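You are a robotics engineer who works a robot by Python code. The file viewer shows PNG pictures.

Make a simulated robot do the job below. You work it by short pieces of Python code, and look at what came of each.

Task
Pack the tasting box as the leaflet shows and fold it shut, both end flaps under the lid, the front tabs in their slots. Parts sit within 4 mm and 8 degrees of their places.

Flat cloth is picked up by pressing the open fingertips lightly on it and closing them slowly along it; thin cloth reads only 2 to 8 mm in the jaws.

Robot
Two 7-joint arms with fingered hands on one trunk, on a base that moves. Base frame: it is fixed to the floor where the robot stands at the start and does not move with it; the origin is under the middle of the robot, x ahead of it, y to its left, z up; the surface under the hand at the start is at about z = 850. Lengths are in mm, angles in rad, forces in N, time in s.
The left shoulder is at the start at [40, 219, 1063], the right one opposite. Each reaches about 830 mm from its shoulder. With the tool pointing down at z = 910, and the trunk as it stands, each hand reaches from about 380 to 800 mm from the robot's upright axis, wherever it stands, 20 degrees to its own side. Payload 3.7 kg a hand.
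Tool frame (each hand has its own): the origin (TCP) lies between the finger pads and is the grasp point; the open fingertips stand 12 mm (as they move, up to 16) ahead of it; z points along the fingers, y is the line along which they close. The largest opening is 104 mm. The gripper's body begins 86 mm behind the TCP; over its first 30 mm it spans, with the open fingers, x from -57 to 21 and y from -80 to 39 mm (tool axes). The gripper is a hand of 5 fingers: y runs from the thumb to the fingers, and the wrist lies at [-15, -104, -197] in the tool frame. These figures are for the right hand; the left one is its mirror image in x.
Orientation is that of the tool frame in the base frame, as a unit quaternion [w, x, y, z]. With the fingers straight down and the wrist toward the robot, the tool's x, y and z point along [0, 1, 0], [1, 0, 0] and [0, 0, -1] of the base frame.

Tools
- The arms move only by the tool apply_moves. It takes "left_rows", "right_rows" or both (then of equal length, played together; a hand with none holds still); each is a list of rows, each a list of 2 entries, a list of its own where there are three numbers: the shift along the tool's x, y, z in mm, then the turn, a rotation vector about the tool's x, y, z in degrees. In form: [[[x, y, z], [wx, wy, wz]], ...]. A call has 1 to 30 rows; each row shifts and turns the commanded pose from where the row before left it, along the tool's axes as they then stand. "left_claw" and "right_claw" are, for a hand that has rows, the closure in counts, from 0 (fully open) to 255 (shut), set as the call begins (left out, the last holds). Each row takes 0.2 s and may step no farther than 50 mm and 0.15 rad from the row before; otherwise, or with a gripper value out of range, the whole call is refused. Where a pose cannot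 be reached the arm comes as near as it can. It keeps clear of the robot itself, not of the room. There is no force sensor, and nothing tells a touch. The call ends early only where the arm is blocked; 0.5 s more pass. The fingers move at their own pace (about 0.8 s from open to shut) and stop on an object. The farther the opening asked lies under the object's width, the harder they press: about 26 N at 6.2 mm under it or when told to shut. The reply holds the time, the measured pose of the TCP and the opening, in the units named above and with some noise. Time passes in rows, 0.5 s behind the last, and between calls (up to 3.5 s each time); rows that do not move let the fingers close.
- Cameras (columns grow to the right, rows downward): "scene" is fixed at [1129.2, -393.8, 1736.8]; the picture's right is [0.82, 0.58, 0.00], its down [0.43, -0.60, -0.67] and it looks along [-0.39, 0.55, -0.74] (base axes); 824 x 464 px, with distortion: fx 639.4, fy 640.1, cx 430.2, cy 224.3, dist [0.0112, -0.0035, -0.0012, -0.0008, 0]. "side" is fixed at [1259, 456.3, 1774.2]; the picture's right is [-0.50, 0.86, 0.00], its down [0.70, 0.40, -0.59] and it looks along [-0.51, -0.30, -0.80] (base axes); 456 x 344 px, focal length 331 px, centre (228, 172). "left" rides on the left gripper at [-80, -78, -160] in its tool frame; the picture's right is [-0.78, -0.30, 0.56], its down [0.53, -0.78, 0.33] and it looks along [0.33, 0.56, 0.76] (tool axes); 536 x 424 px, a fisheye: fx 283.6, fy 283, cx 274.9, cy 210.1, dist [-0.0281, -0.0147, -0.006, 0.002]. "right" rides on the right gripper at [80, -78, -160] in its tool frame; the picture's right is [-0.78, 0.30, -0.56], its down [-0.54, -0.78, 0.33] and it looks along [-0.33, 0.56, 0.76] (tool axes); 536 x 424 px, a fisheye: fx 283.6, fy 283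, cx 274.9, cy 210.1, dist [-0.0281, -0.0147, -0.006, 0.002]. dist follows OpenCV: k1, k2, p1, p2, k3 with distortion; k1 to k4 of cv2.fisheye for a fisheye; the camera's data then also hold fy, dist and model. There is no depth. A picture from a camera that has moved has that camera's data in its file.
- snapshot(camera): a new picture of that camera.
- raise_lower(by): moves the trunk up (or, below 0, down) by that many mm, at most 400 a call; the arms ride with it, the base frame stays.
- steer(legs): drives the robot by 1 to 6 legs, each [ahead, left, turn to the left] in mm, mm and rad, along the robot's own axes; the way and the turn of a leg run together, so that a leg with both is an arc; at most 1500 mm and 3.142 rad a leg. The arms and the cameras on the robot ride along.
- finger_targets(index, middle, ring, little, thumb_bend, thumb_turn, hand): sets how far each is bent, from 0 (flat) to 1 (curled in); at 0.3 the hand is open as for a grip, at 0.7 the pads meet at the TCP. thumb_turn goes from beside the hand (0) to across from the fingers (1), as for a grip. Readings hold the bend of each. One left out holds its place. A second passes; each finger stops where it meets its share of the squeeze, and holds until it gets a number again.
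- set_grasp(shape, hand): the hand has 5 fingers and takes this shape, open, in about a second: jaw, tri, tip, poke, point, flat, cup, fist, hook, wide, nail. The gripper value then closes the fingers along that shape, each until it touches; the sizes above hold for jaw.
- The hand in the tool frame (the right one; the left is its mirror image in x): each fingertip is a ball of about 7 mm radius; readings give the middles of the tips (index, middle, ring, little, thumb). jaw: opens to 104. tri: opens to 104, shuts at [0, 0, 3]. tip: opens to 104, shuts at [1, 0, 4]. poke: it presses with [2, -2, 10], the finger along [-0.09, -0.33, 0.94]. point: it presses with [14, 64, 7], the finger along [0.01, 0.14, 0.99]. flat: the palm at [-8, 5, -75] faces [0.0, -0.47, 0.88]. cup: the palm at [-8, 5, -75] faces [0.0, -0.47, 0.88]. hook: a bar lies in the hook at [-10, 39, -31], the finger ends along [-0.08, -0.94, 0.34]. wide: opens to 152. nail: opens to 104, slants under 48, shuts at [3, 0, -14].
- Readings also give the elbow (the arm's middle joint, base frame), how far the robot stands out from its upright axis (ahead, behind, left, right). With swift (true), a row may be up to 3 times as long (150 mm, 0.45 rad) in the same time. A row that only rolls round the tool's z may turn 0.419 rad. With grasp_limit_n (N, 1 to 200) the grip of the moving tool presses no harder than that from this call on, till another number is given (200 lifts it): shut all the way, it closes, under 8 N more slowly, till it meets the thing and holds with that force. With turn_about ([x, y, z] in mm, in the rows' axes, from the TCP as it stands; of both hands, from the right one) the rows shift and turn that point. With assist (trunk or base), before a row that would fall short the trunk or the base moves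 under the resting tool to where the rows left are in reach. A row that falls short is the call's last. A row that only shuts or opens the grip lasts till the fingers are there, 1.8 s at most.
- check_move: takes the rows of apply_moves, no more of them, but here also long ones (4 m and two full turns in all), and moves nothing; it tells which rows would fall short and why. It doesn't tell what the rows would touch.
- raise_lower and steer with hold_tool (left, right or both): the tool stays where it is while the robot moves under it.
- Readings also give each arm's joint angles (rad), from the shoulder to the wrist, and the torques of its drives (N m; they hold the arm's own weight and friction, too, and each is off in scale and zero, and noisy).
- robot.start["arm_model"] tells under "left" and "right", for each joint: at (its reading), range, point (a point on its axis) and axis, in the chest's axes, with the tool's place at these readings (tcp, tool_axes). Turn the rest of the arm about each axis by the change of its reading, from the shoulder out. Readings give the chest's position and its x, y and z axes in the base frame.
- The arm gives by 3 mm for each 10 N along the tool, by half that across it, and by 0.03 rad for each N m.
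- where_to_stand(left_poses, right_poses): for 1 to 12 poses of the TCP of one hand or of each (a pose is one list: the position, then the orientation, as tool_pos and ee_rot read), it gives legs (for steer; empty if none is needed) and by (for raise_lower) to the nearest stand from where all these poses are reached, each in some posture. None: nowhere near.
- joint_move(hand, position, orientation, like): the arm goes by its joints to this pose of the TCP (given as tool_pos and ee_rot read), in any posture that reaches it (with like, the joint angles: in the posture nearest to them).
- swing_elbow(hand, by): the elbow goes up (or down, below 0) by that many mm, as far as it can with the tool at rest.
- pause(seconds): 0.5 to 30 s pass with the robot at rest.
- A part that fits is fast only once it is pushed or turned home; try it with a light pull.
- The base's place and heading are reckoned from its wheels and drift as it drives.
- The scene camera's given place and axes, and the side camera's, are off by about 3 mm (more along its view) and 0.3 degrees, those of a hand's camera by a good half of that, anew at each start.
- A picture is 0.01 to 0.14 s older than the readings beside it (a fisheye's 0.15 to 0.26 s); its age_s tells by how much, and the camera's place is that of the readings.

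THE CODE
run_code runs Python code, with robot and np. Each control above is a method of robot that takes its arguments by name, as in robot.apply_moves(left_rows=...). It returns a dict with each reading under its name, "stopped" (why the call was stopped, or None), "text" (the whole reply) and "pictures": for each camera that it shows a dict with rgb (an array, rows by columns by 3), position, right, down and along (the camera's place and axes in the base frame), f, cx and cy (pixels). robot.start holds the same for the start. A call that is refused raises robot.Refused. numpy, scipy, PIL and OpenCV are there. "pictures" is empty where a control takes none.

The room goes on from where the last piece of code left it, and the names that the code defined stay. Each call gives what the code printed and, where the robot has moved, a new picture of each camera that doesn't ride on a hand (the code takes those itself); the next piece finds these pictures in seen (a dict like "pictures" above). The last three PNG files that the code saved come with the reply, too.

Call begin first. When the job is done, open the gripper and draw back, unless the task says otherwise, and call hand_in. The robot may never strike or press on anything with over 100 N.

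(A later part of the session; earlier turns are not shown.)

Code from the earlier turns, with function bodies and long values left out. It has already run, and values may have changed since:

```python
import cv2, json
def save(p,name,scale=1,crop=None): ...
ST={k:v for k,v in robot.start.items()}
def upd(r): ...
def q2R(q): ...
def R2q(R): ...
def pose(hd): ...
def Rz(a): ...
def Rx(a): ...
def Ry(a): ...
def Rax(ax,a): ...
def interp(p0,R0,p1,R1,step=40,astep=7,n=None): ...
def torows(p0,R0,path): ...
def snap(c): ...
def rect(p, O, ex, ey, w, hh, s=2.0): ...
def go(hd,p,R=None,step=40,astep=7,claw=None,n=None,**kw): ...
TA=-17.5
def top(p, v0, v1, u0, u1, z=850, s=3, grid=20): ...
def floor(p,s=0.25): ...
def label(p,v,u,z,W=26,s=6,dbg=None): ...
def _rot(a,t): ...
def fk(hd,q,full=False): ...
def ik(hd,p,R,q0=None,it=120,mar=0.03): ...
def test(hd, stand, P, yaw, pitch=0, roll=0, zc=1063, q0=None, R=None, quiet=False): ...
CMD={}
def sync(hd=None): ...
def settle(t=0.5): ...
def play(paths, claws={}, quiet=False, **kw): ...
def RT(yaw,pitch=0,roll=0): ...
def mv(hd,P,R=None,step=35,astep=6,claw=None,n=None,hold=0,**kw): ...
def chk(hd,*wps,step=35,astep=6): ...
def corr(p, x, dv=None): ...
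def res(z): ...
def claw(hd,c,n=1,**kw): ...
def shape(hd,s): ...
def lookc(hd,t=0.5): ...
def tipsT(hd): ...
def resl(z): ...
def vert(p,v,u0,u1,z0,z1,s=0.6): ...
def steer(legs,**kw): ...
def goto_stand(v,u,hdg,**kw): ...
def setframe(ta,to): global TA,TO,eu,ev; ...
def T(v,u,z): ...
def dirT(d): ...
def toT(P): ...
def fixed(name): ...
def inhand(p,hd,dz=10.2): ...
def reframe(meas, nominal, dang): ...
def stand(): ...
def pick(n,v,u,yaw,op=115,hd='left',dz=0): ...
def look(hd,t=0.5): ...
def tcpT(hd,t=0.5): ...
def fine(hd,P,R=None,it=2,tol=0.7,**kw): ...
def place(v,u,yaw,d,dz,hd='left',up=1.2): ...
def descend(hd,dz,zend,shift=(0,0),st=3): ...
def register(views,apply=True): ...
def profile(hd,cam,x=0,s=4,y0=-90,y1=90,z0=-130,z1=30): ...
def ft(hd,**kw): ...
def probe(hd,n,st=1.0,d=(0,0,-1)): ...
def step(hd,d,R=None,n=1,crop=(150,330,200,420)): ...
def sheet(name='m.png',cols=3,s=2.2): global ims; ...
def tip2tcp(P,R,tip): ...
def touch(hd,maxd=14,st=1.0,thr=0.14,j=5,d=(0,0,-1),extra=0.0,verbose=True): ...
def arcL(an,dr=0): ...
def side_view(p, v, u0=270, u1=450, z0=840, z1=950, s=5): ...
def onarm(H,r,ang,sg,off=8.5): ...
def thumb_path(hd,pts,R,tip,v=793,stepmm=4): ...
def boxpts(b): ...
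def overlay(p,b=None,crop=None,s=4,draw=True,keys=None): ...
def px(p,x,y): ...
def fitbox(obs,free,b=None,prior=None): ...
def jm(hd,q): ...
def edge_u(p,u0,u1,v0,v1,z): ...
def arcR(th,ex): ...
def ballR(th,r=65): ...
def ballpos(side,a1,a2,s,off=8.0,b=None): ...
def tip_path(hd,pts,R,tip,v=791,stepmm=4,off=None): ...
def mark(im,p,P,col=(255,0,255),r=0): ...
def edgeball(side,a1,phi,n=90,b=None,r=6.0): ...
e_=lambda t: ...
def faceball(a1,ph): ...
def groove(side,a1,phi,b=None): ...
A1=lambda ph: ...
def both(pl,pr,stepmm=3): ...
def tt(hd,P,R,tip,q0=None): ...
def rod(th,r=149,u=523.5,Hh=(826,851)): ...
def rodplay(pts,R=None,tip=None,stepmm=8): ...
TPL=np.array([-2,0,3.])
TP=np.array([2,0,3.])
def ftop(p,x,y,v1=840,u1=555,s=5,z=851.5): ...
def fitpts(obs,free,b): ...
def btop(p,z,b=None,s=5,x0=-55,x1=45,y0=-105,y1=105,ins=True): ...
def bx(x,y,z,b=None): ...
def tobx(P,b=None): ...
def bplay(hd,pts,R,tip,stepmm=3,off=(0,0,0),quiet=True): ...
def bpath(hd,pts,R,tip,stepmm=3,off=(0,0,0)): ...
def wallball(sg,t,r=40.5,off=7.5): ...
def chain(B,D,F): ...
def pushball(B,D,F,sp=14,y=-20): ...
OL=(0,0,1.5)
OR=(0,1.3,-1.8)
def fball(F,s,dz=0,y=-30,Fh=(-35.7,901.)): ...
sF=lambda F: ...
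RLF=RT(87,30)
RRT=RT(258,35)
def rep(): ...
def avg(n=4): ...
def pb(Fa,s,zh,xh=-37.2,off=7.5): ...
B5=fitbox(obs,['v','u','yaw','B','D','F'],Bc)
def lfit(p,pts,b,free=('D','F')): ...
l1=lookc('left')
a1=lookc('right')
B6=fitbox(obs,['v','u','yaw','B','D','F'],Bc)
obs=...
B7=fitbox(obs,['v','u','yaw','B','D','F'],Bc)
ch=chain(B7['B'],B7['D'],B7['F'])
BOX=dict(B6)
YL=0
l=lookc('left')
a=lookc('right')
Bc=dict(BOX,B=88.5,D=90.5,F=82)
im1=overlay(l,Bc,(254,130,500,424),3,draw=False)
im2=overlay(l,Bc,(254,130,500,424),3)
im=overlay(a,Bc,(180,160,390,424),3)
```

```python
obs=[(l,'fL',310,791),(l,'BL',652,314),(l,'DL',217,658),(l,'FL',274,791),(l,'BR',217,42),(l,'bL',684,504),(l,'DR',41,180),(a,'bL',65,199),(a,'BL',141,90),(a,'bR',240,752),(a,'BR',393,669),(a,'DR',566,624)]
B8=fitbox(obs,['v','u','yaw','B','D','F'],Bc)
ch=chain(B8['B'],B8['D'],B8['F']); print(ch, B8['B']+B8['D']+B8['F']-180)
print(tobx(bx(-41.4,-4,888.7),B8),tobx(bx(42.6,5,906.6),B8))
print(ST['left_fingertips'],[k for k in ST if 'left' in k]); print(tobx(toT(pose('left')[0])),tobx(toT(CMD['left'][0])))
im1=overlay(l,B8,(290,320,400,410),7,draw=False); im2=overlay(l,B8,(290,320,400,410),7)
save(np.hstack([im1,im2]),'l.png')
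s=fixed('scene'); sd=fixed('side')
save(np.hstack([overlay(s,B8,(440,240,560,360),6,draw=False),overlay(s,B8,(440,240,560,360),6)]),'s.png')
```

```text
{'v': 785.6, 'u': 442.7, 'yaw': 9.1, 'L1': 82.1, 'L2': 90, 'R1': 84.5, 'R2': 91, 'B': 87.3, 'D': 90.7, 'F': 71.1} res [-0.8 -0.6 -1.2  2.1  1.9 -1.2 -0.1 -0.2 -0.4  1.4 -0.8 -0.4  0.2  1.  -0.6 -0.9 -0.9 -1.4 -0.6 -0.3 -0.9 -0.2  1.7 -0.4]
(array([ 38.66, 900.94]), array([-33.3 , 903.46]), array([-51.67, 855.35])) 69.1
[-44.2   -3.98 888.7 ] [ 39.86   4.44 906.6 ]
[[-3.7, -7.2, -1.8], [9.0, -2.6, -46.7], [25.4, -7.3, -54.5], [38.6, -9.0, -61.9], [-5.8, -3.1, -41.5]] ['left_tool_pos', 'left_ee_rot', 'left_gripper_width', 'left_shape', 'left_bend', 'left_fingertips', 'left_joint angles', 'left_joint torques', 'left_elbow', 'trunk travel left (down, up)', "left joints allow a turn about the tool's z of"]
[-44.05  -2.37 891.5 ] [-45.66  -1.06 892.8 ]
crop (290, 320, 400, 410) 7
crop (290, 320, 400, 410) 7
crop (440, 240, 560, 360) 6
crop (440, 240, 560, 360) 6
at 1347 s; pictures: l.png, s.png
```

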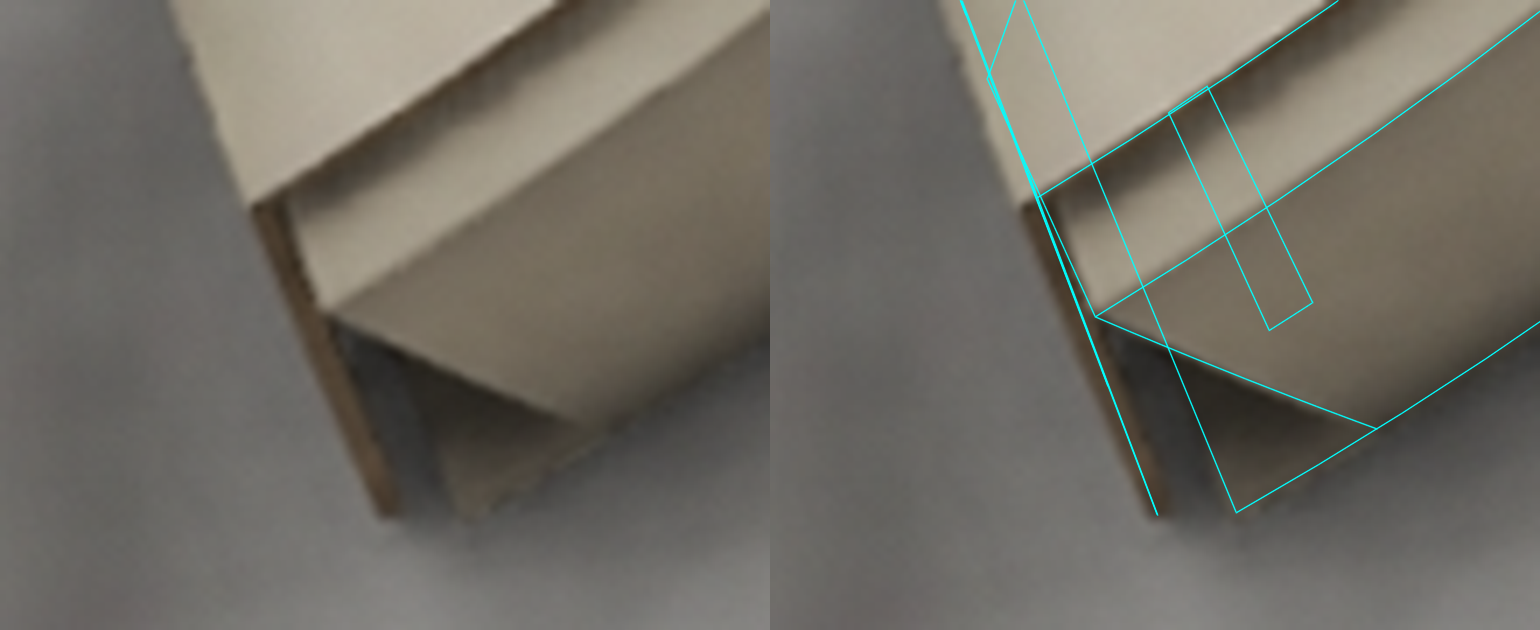

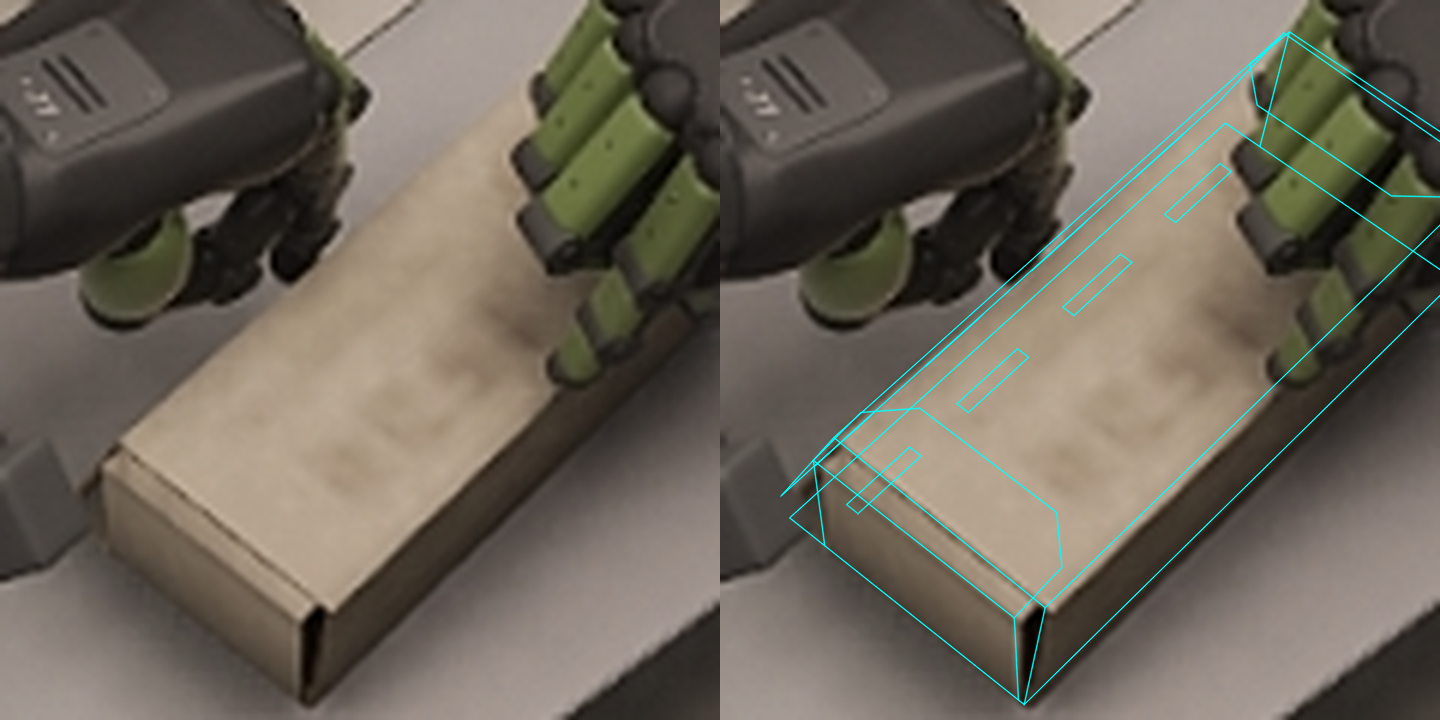

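```python
BOX=dict(B8)
def nudge(dl=None,dr=None,n=4):
    pa={}
    for hd,d in(('left',dl),('right',dr)):
        if d is None: continue
        p0,R0=CMD[hd]; p1=T(*(toT(p0)+Rz(BOX['yaw'])@np.array(d,float))); pa[hd]=[(p0+(p1-p0)*(i+1)/n,R0) for i in range(n)]
    return play(pa,quiet=True)
def views(Bc):
    global l,a
    l=lookc('left'); a=lookc('right')
    im1=overlay(l,Bc,(254,130,500,424),3,draw=False); im2=overlay(l,Bc,(254,130,500,424),3)
    save(np.hstack([im1,im2]),'l.png')
    save(overlay(a,Bc,(180,160,390,424),3),'a.png')
    rep(); print(ST['left_fingertips'][0],ST['right_fingertips'][0])
nudge((1.5,0,2),(-2.8,0,-0.3),5)
views(dict(BOX,B=90,D=88.3,F=82))
```

```text
crop (254, 130, 500, 424) 3
crop (254, 130, 500, 424) 3
crop (180, 160, 390, 424) 3
left [-43.6  -8.4 889.7] [13.06  1.43  6.81  1.84  0.99  0.25 -0.01] | right [ 35.4   4.9 907.7] [ 8.59  1.13  8.5   4.39 -0.11  0.79  0.2 ] | 
[-4.2, -8.0, -0.1] [1.9, 3.9, 4.2]
at 1350 s; pictures: scene, side, l.png, a.png
```

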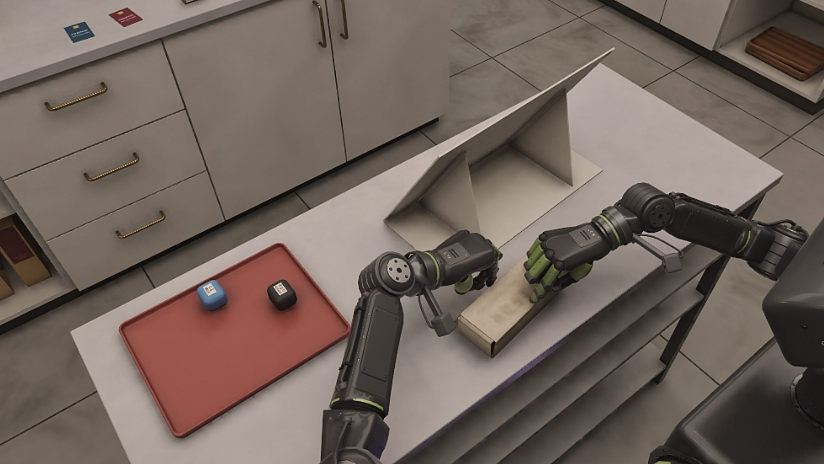

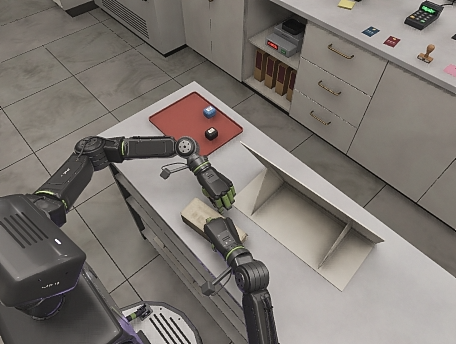

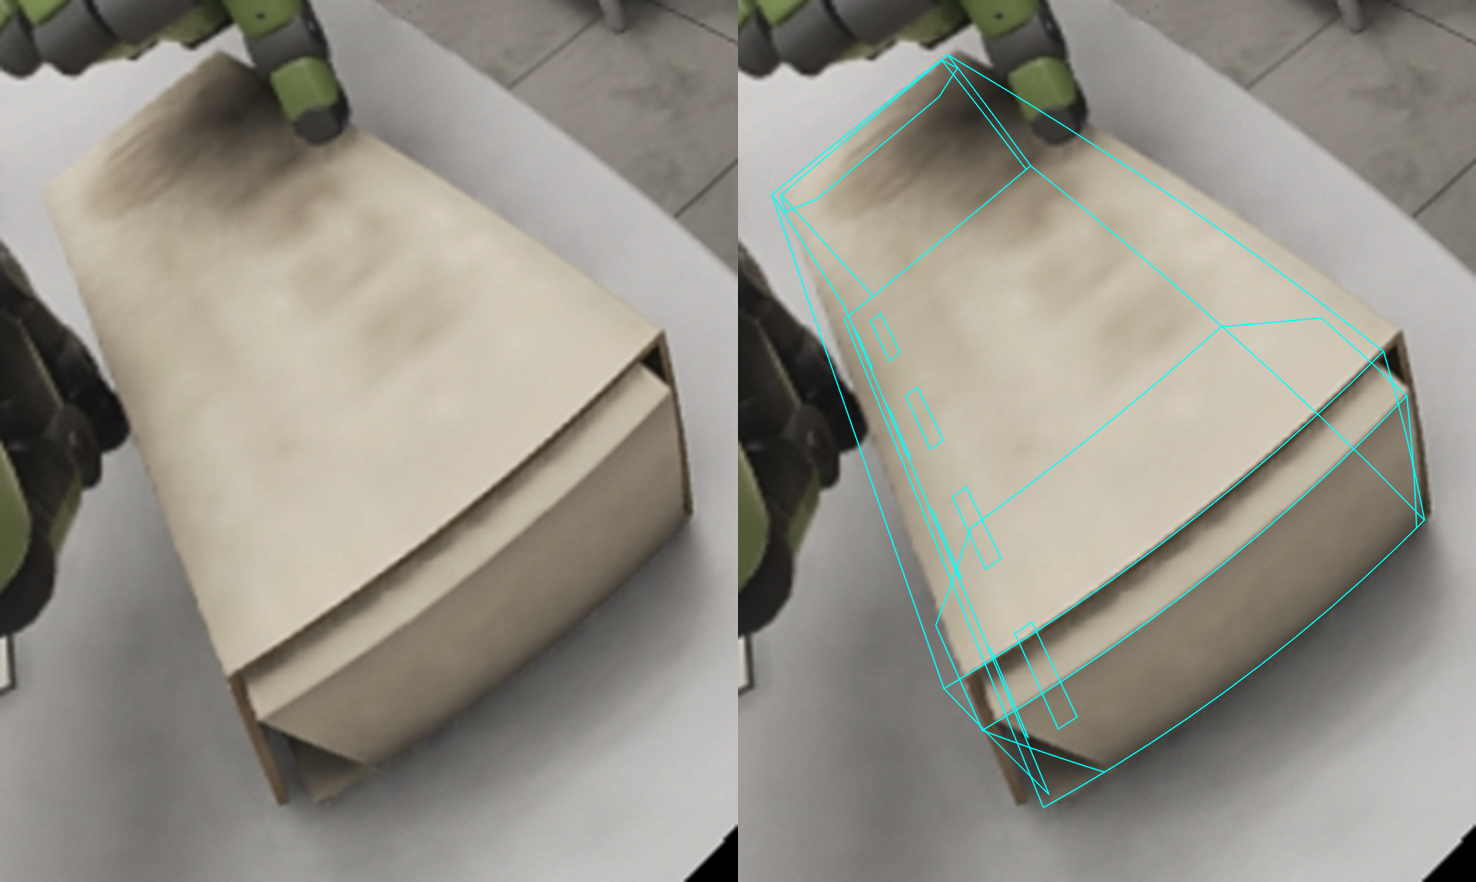

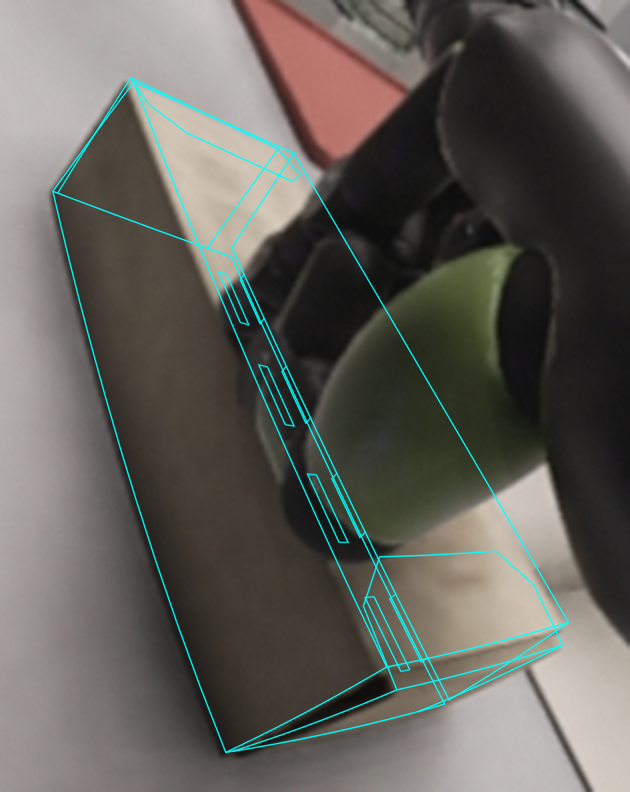

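```python
nudge(None,(1.0,0,-4.0),5); avg(2)
nudge((3.0,0,0.3),None,4)
views(dict(BOX,B=87.3,D=90.7,F=82))
```

```text
left [-43.9  -6.3 890.4] [12.86  1.66  6.75  1.75  0.92  0.22  0.02]
right [ 37.6   6.2 906.5] [ 7.16  1.32  5.47  4.45 -0.2  -0.08  0.18]
crop (254, 130, 500, 424) 3
crop (254, 130, 500, 424) 3
crop (180, 160, 390, 424) 3
left [-40.9  -8.  891. ] [12.77  1.56  6.97  2.11  1.11 -0.02  0.06] | right [ 36.9   6.  906.2] [ 7.45  1.34  6.25  3.76 -0.62 -0.1   0.2 ] | 
[-2.9, -5.5, 0.0] [1.3, 3.2, 3.9]
at 1355 s; pictures: scene, side, l.png, a.png
```

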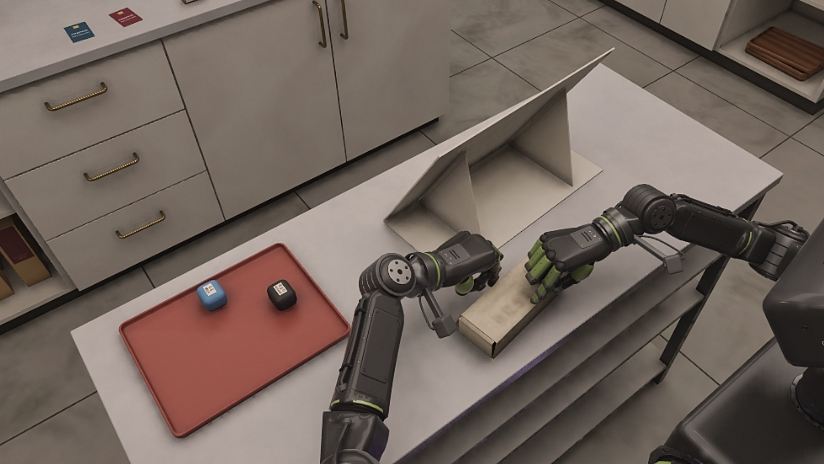

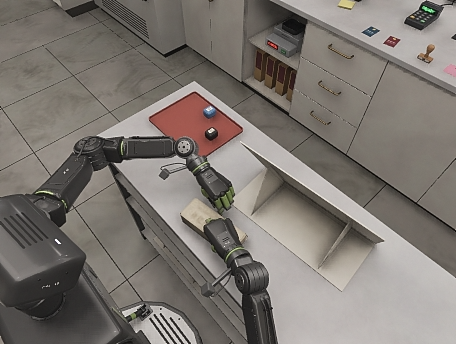

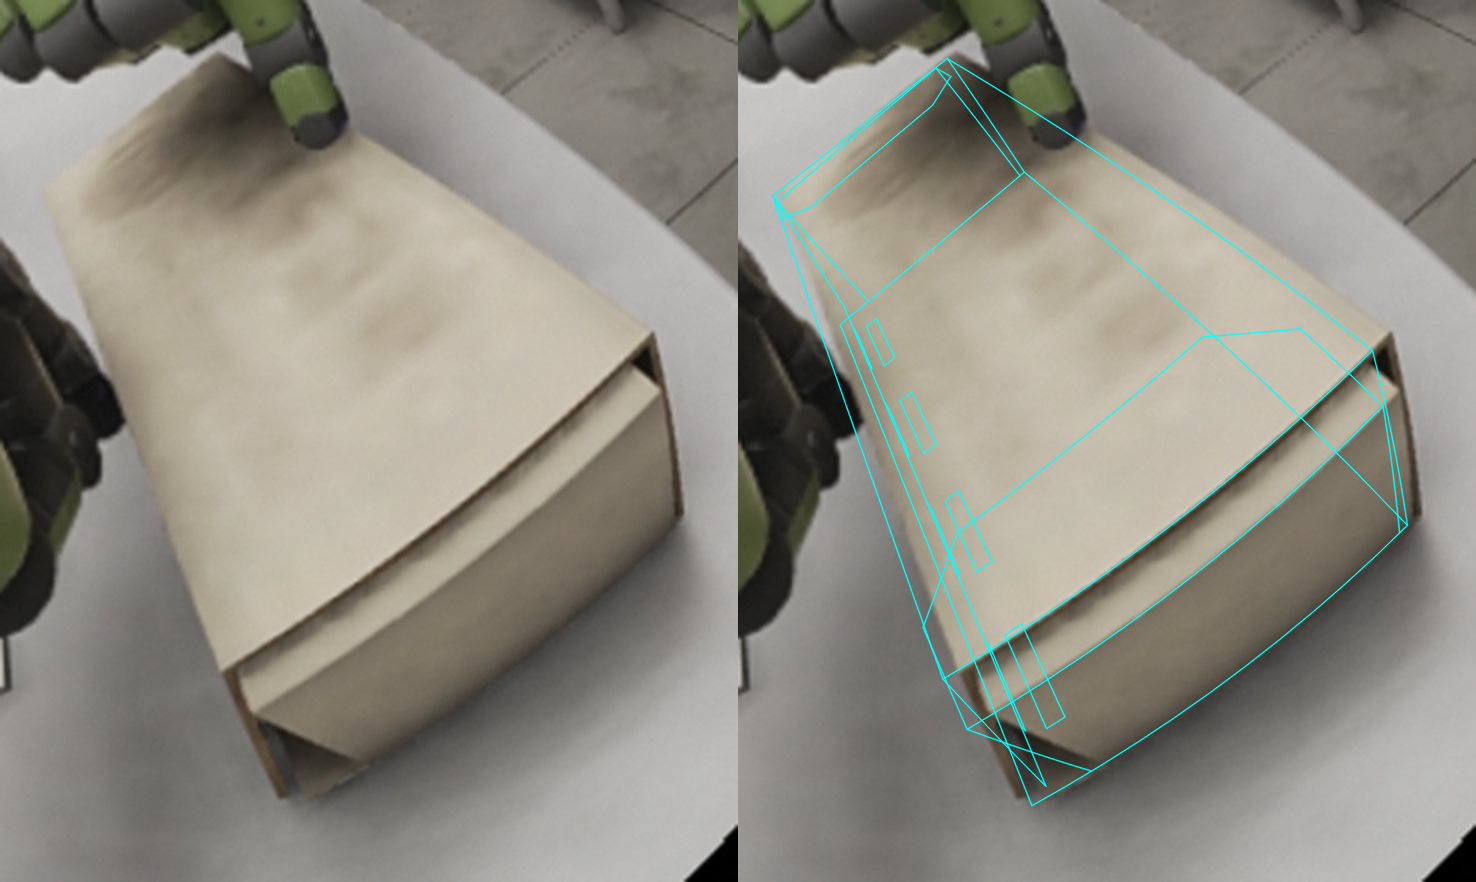

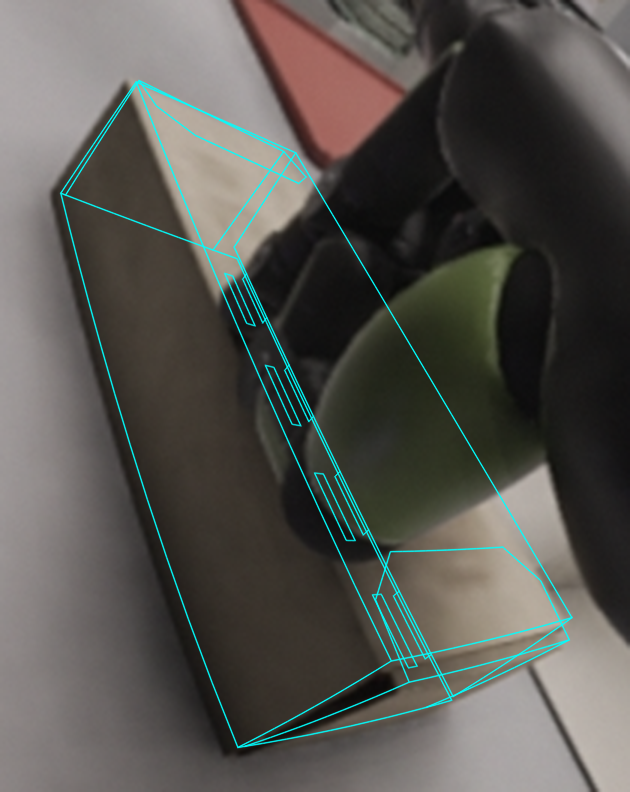

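```python
obs=[(l,'fL',307,801),(l,'BL',653,333),(l,'DL',224,671),(l,'FL',281,797),(l,'BR',220,54),(l,'bL',682,514),(l,'DR',43,191),(a,'bL',53,192),(a,'BL',128,82),(a,'bR',225,755),(a,'BR',379,673),(a,'DR',562,627)]
B9=fitbox(obs,['v','u','yaw','B','D','F'],BOX)
ch=chain(B9['B'],B9['D'],B9['F']); print(ch, B9['B']+B9['D']+B9['F']-180)
BOX=dict(B9)
def cmdtip():
    for hd,tip,off in(('left',TPL,OL),('right',TP,OR)):
        p,R=CMD[hd]; print(hd,'cmd',tobx(toT(p+R@np.array(tip,float))-np.array(off)).round(1))
cmdtip(); avg(3)
```

```text
{'v': 788.7, 'u': 443.6, 'yaw': 9.0, 'L1': 82.1, 'L2': 90, 'R1': 84.5, 'R2': 91, 'B': 87.1, 'D': 92.0, 'F': 70.9} res [-0.4 -1.8 -1.8  0.2  1.1 -1.  -0.1 -0.2 -1.1 -1.  -0.9 -0.5  0.8  0.   0.2 -0.5  0.1 -1.2  0.4 -1.7  0.1 -3.  -0.  -1.3]
(array([ 38.83, 900.94]), array([-33.16, 902.07]), array([-50.78, 853.67])) 70.0
left cmd [-44.9  -0.4 891. ]
right cmd [ 37.1  10.1 904.5]
left [-42.5  -7.7 891.5] [12.62  2.04  6.79  1.68  0.9  -0.05  0.03]
right [ 33.9   5.6 906.2] [ 7.33  1.47  6.    3.73 -0.67 -0.13  0.14]
at 1356 s; pictures: scene, side
```

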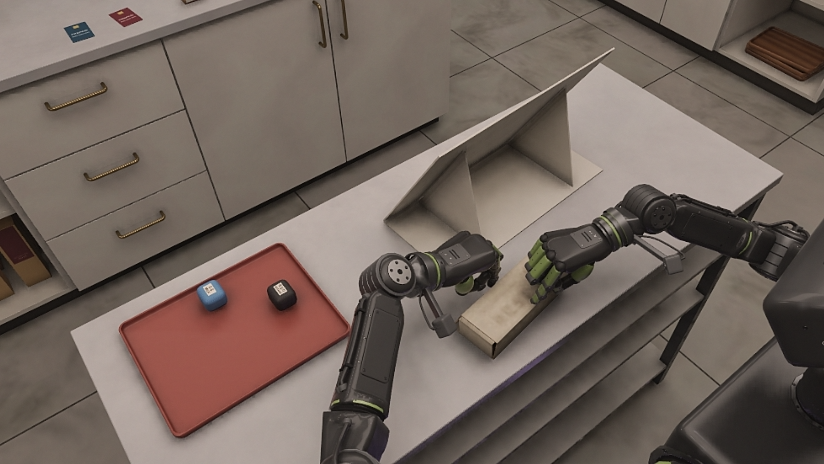

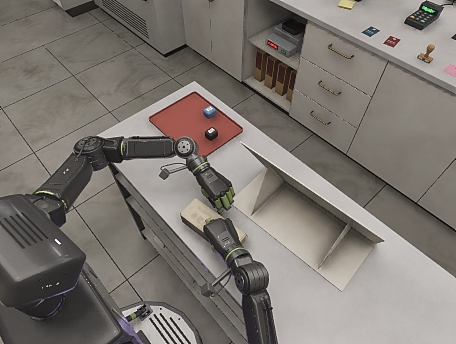

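```python
print(stand(), ST['trunk travel left (down, up)'], ST['right_joint angles'])
for pit in(0,10,-8):
    RS=RT(189,pit)
    for P in[(0,15,960),(0,15,877)]:
        tt('right',tuple(bx(*P).round()),RS,(0,0,3))
RS=RT(189,0)
print(dirT(RS@np.array([0,1.,0])),dirT(RS@np.array([1.,0,0])))
chk('right',(bx(45,30,960),RRT),(bx(20,30,975),RT(225,18)),(bx(0,15,970),RS),(bx(0,15,880),RS))
```

```text
(np.float64(1219.055224390591), np.float64(459.82640235380063), np.float64(180.16928304366624)) [-306.0, 166.0] [0.698, 0.7, -0.702, 2.122, 1.536, -0.848, -0.412]
right (np.float64(786.0), np.float64(458.0), np.float64(960.0)) OK [ 1.69  0.38 -1.36  2.    1.13 -1.68  1.41] mg 0.33 wrist [ 886.  489. 1160.] cam [ 876.  391. 1123.]
right (np.float64(786.0), np.float64(458.0), np.float64(877.0)) OK [ 1.22  0.32 -1.16  2.06  0.72 -1.84  1.25] mg 0.17 wrist [ 886.  489. 1077.] cam [ 876.  391. 1040.]
right (np.float64(786.0), np.float64(458.0), np.float64(960.0)) OK [ 1.68  0.4  -1.4   2.14  0.94 -1.68  1.51] mg 0.32 wrist [ 919.  494. 1139.] cam [ 902.  395. 1107.]
right (np.float64(786.0), np.float64(458.0), np.float64(877.0)) OK [ 1.01  0.27 -1.06  2.17  0.38 -1.9   1.11] mg 0.1 wrist [ 919.  494. 1056.] cam [ 902.  395. 1024.]
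right (np.float64(786.0), np.float64(458.0), np.float64(960.0)) OK [ 1.7   0.35 -1.36  1.88  1.27 -1.67  1.33] mg 0.33 wrist [ 858.  485. 1173.] cam [ 852.  388. 1132.]
right (np.float64(786.0), np.float64(458.0), np.float64(877.0)) OK [ 1.33  0.33 -1.22  1.94  0.94 -1.78  1.26] mg 0.22 wrist [ 858.  485. 1090.] cam [ 852.  388. 1049.]
[-0.99 -0.16  0.  ] [ 0.16 -0.99  0.  ]
every row is in reach
at 1356 s; pictures: scene, side
```

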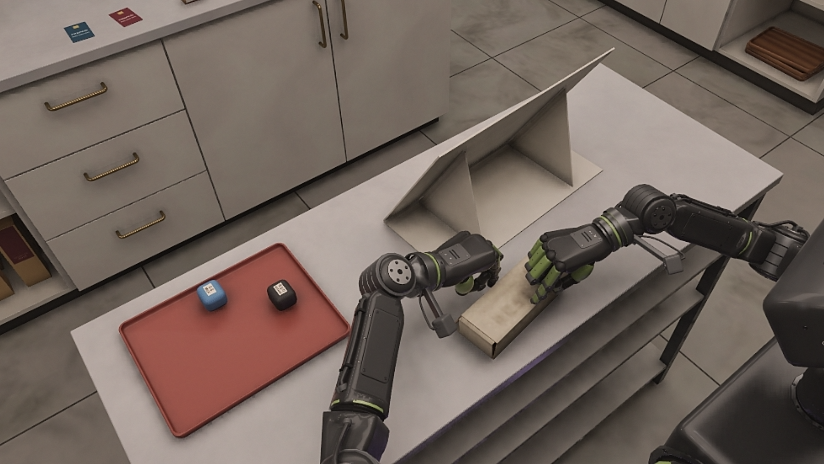

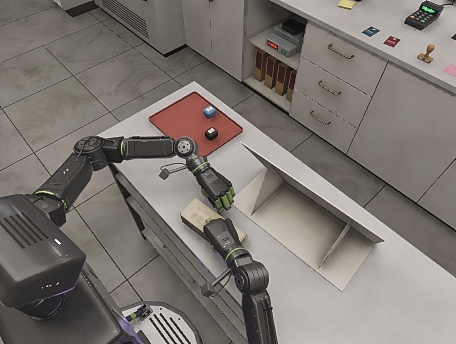

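```python
bplay('left',[(-52,0,891),(-60,-3,896),(-62,-40,915)],RLF,TPL,3,OL)
chk('left',((725,335,920),RT(68,14)))
mv('left',(725,335,920),RT(68,14),step=15,astep=4); settle(0.5)
l=lookc('left'); a=lookc('right')
Bc=dict(BOX,F=55,D=88)
im=overlay(l,Bc,None,4,draw=False); im2=overlay(l,Bc,None,4); save(np.hstack([im,im2]),'l.png'); save(l,'lf.png',2)
print(tobx(toT(np.array(l['position']))).round()); rep()
```

```text
every row is in reach
left T [725.5 334.6 919.7] err [ 0.5 -0.4 -0.3] aerr [-0.1  0.4 -0.1] w 0.0
crop (209, 113, 411, 283) 4
crop (209, 113, 411, 283) 4
[ -70. -235. 1055.]
left [-77.9 -97.6 916.9] [14.77  1.29  6.51  0.67  0.88  0.21 -0.06] | right [ 34.4   5.5 906. ] [ 7.5   1.74  5.83  4.04 -0.5  -0.11  0.23] |
at 1364 s; pictures: scene, side, l.png, lf.png
```

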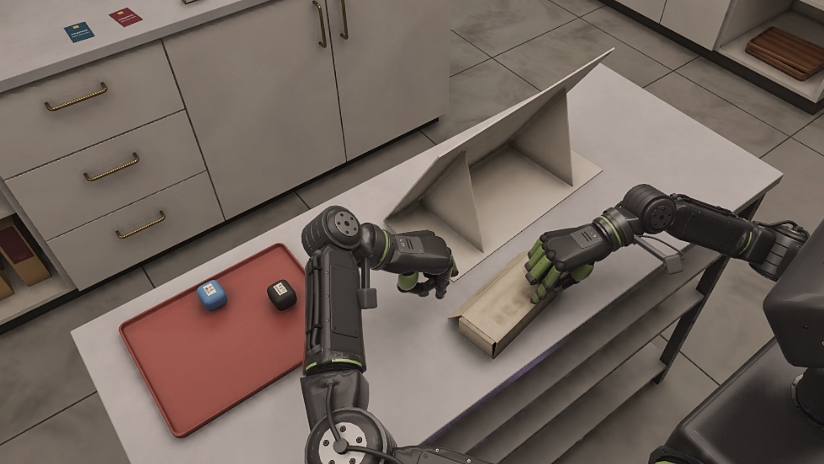

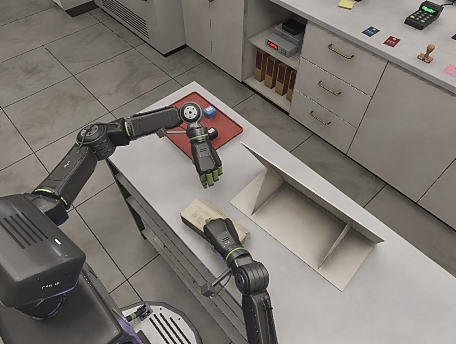

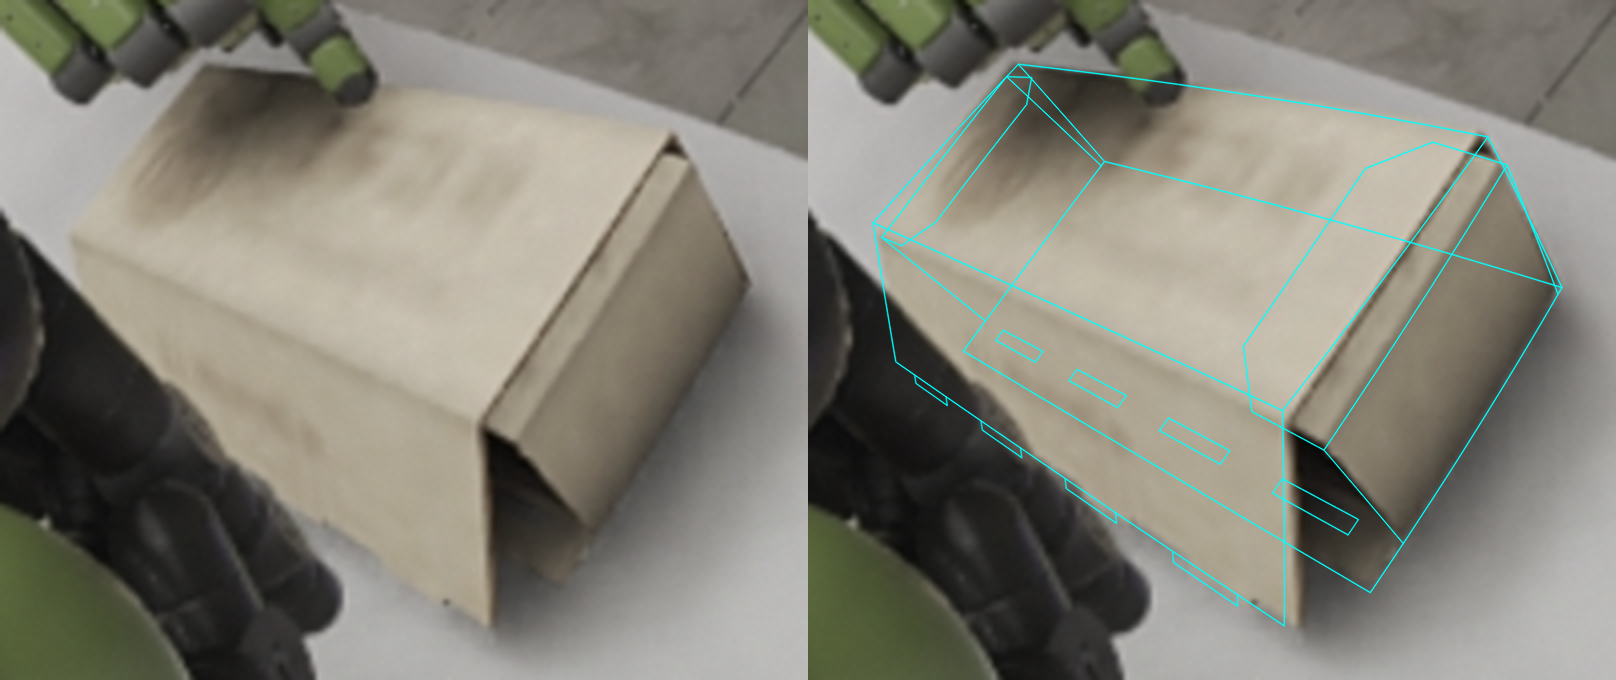

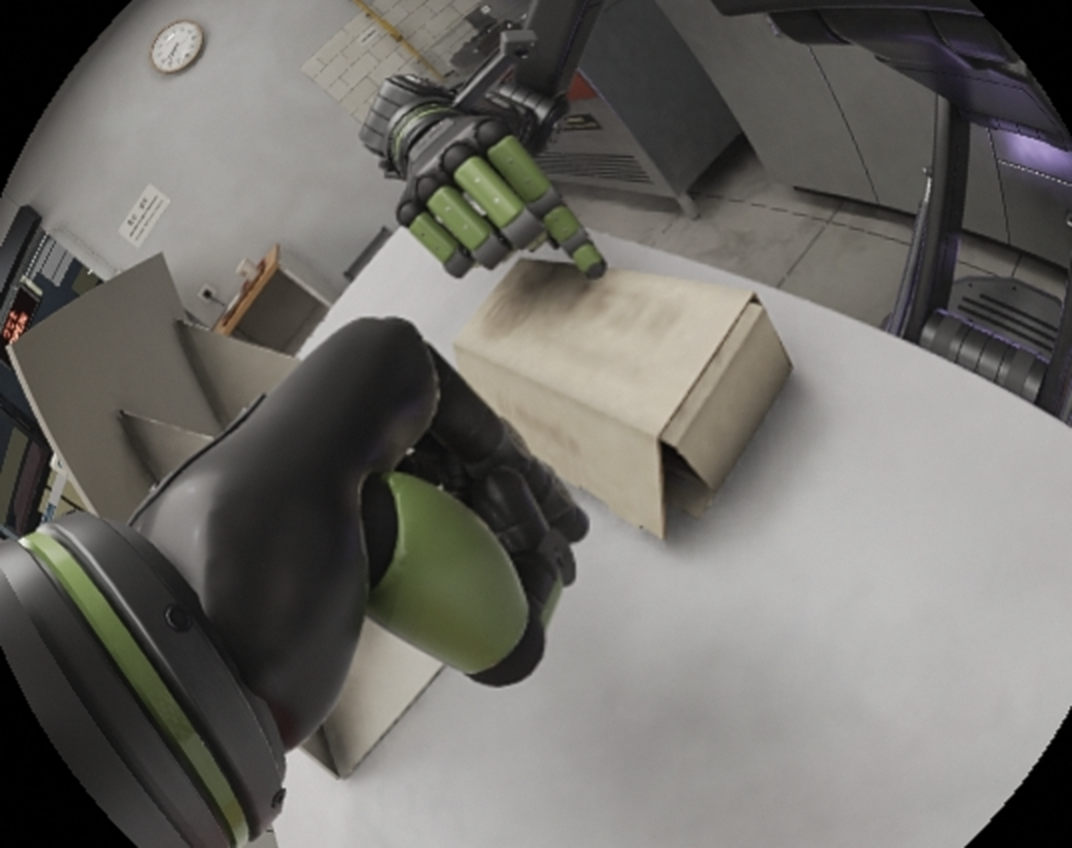

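```python
mv('left',tuple(tip2tcp(bx(-40,-75,940),RLF,TPL)),RLF,step=15,astep=4)
bplay('left',[(-12,-66,925),(-12,-66,909.5)],RLF,TPL,4,OL); settle(0.5)
bplay('right',[(37,10,912)],RRT,TP,1.5,OR)
bplay('right',[(45,30,960)],RRT,TP,10,OR)
mv('right',tuple(bx(20,35,985)),RT(225,18),step=15,astep=5)
mv('right',tuple(bx(0,25,985)),RS,step=15,astep=5)
shape('right','tri'); settle(0.5)
print(ST['right_fingertips'],ST['right_gripper_width'],ST['right_bend'])
l=lookc('left'); a=lookc('right')
save(l,'lf.png',2); save(a,'af.png',2)
```

```text
left T [759.5 359.6 942.1] err [ 0.6 -2.2 -0.5] aerr [ 0.  0. -0.] w 0.0
right T [800.4 477.9 984.3] err [-2.6 -3.4 -0.7] aerr [ 0.  -0.1  0. ] w 0.1
right T [783.9 464.5 982.3] err [-0.9 -3.8 -2.7] aerr [ 0.1 -0.1  0.3] w 0.1
[[8.2, 58.0, 2.9], [-9.4, 58.7, 3.6], [-25.2, -7.2, -55.1], [-35.4, -9.0, -62.7], [-0.4, -60.3, 0.6]] 99.6 [0.3, 0.3, 0.95, 0.96, 0.18, 0.98]
at 1381 s; pictures: scene, side, lf.png, af.png
```

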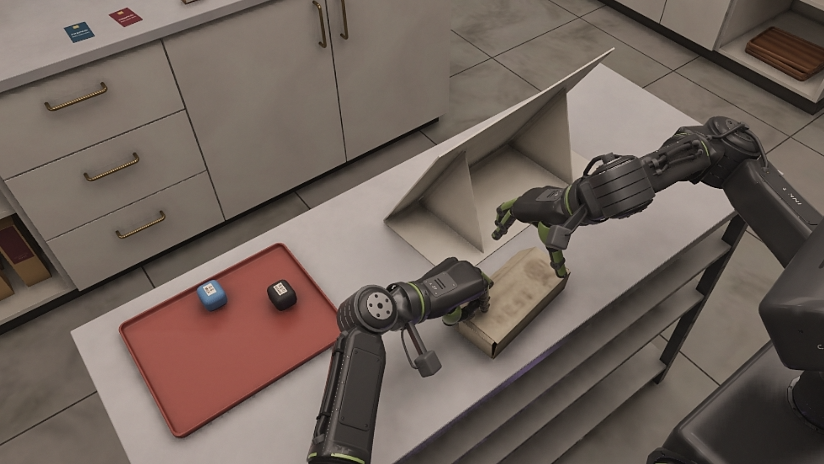

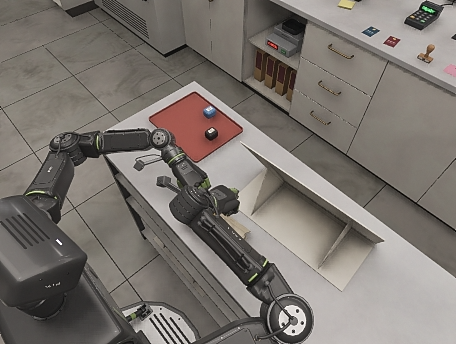

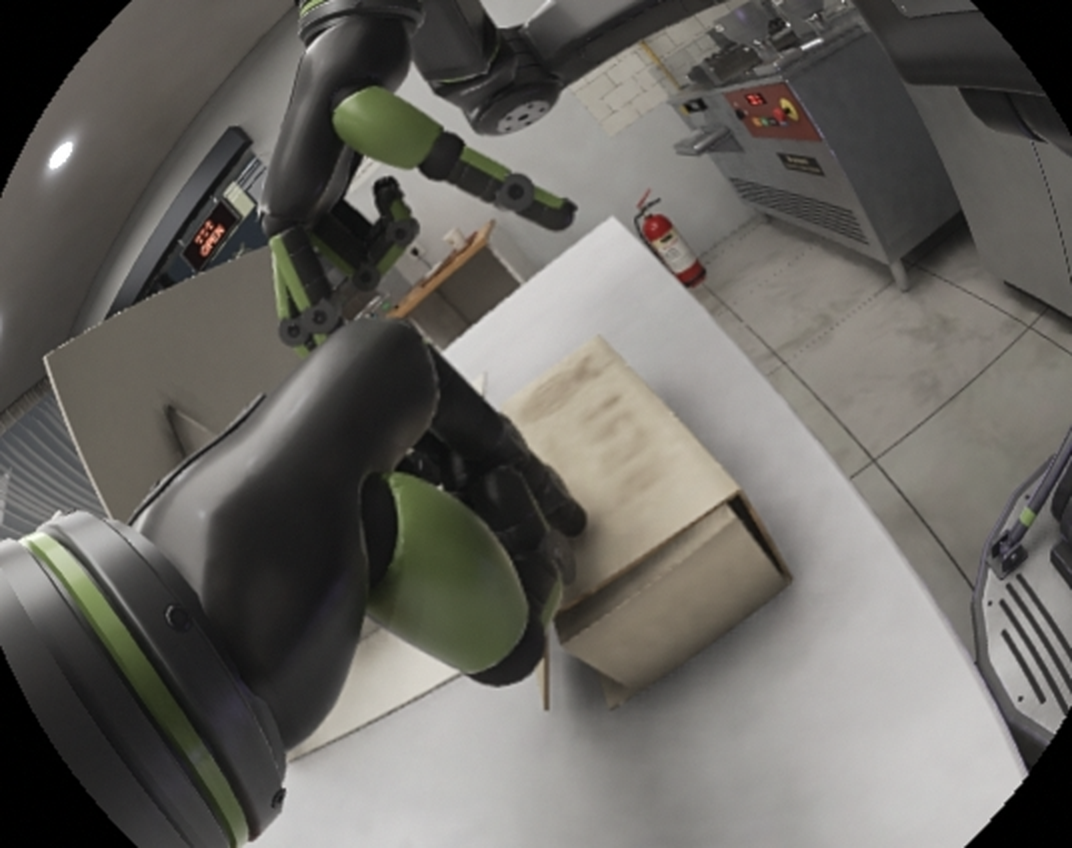

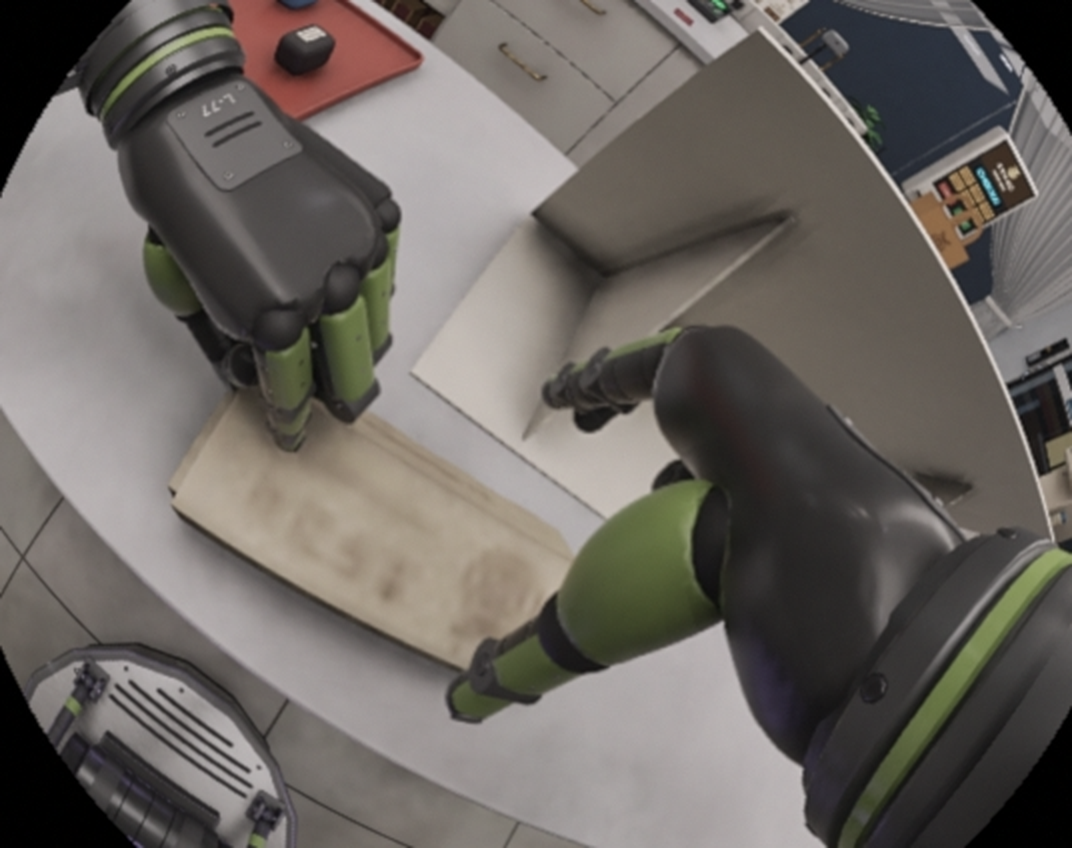

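```python
def prof(p,y,x0=-90,x1=90,z0=850,z1=1100,s=3.5,b=None):
    b=b or BOX; ex=Rz(TA)@Rz(b['yaw'])[:,0]
    im=rect(p,T(*bx(x0,y,z1,b)),ex,np.array([0,0,-1.]),x1-x0,z1-z0,s).copy()
    for x in range(int(np.ceil(x0/20))*20,int(x1),20):
        cv2.line(im,(int((x-x0)*s),0),(int((x-x0)*s),12),(0,255,255),1); cv2.putText(im,str(x),(int((x-x0)*s)-8,24),0,0.4,(0,255,255),1)
    for z in range(int(np.ceil(z0/20))*20,int(z1),20):
        cv2.line(im,(0,int((z1-z)*s)),(12,int((z1-z)*s)),(0,255,255),1); cv2.putText(im,str(z),(14,int((z1-z)*s)+4),0,0.4,(0,255,255),1)
    return im,(lambda x,z:(int((x-x0)*s),int((z1-z)*s)))
out=[]
for c in(0,70):
    claw('right',c,2); settle(0.5); l=lookc('left')
    tp=np.array([tobx(t) for t in tipsT('right')]); print(c,ST['right_gripper_width'],ST['right_fingertips'],tp.round(1).tolist())
    im,f=prof(l,tp[4,1],z0=960,z1=1110,s=4)
    for t in tp[[0,4]]: cv2.circle(im,f(t[0],t[2]),28,(255,0,255),1)
    out.append(im)
save(np.hstack(out),'p.png')
```

```text
0 100.2 [[8.2, 58.0, 2.9], [-9.4, 58.7, 3.6], [-25.2, -7.2, -55.1], [-35.4, -9.0, -62.7], [-0.4, -60.3, 0.6]] [[-59.3, 12.9, 979.6], [-60.1, 30.5, 978.9], [5.6, 46.5, 1037.7], [7.4, 56.7, 1045.4], [58.9, 22.1, 982.1]]
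70 76.7 [[9.1, 44.5, 3.7], [-9.2, 45.3, 4.4], [-24.2, -6.8, -54.9], [-35.7, -8.0, -61.9], [-0.5, -45.2, 3.6]] [[-45.8, 11.9, 978.8], [-46.7, 30.2, 978.2], [5.2, 45.4, 1037.5], [6.4, 56.9, 1044.6], [43.8, 22.0, 979.1]]
at 1385 s; pictures: scene, side, p.png
```

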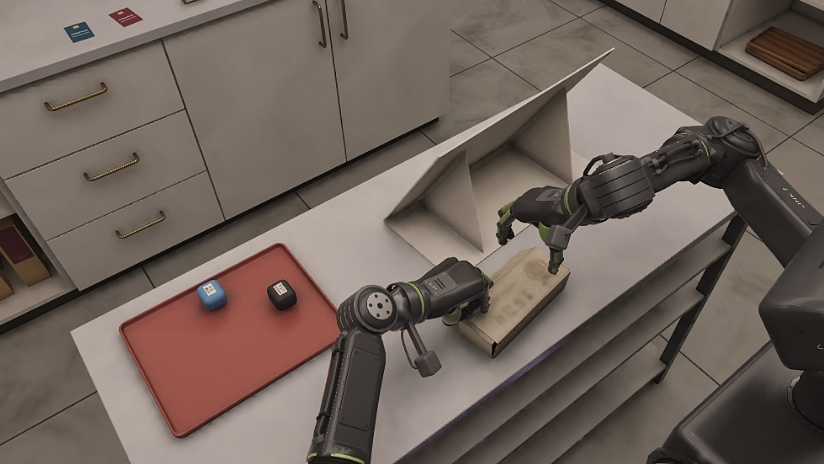

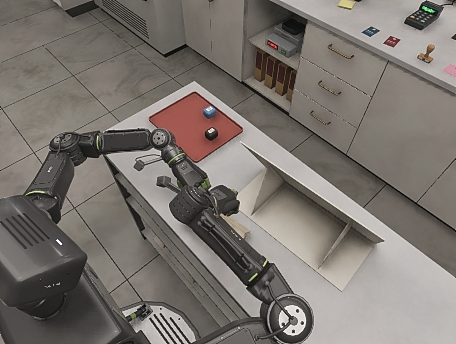

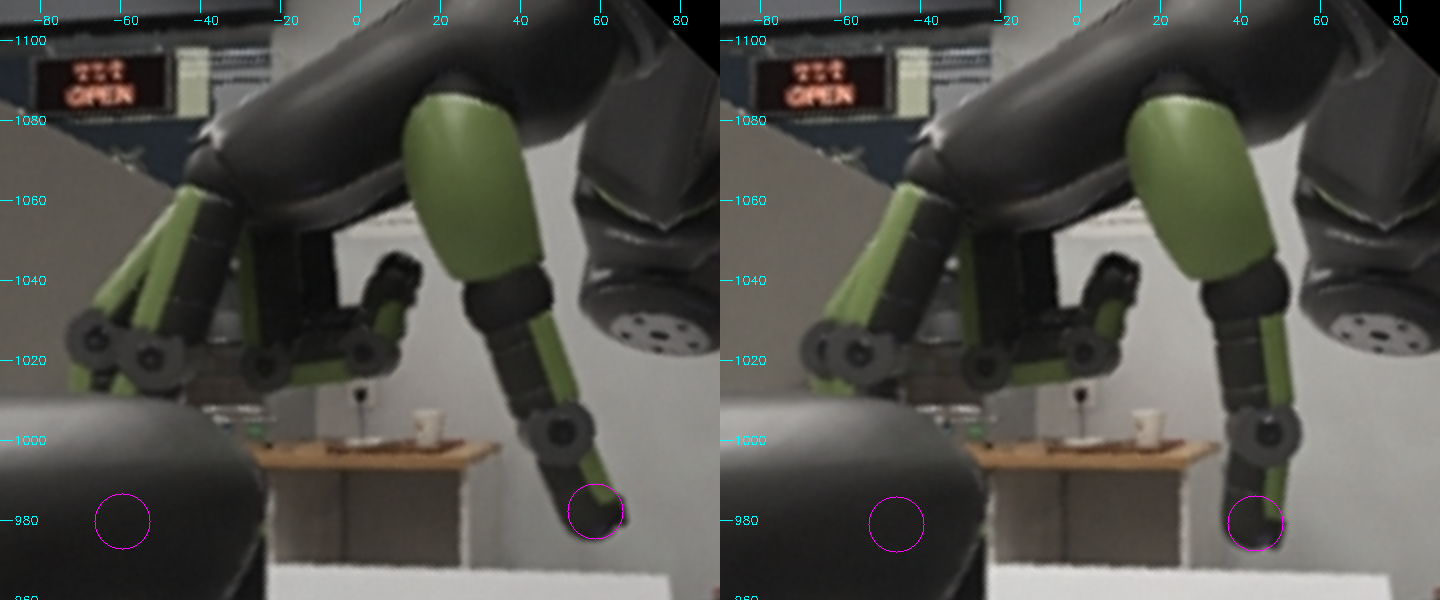

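```python
claw('right',0,2,grasp_limit_n=6)
mv('right',tuple(bx(0,8,935)),RS,step=12); settle(0.5)
l=lookc('left'); a=lookc('right')
Bc=dict(BOX,B=86,D=90,F=57)
save(overlay(l,Bc,(214,100,440,400),3.5),'l.png'); save(overlay(a,Bc,None,3.5),'a.png')
print(np.array([tobx(t) for t in tipsT('right')]).round(1).tolist())
```

```text
right T [786.2 447.5 931.7] err [-1.2 -4.  -3.3] aerr [ 0.1 -0.1  0.3] w 97.7
crop (214, 100, 440, 400) 3.5
crop (81, 149, 351, 372) 3.5
[[-61.0, -5.0, 928.8], [-60.7, 13.1, 927.9], [4.8, 28.5, 986.8], [5.9, 40.0, 993.9], [56.8, 4.5, 930.8]]
at 1394 s; pictures: scene, side, l.png, a.png
```

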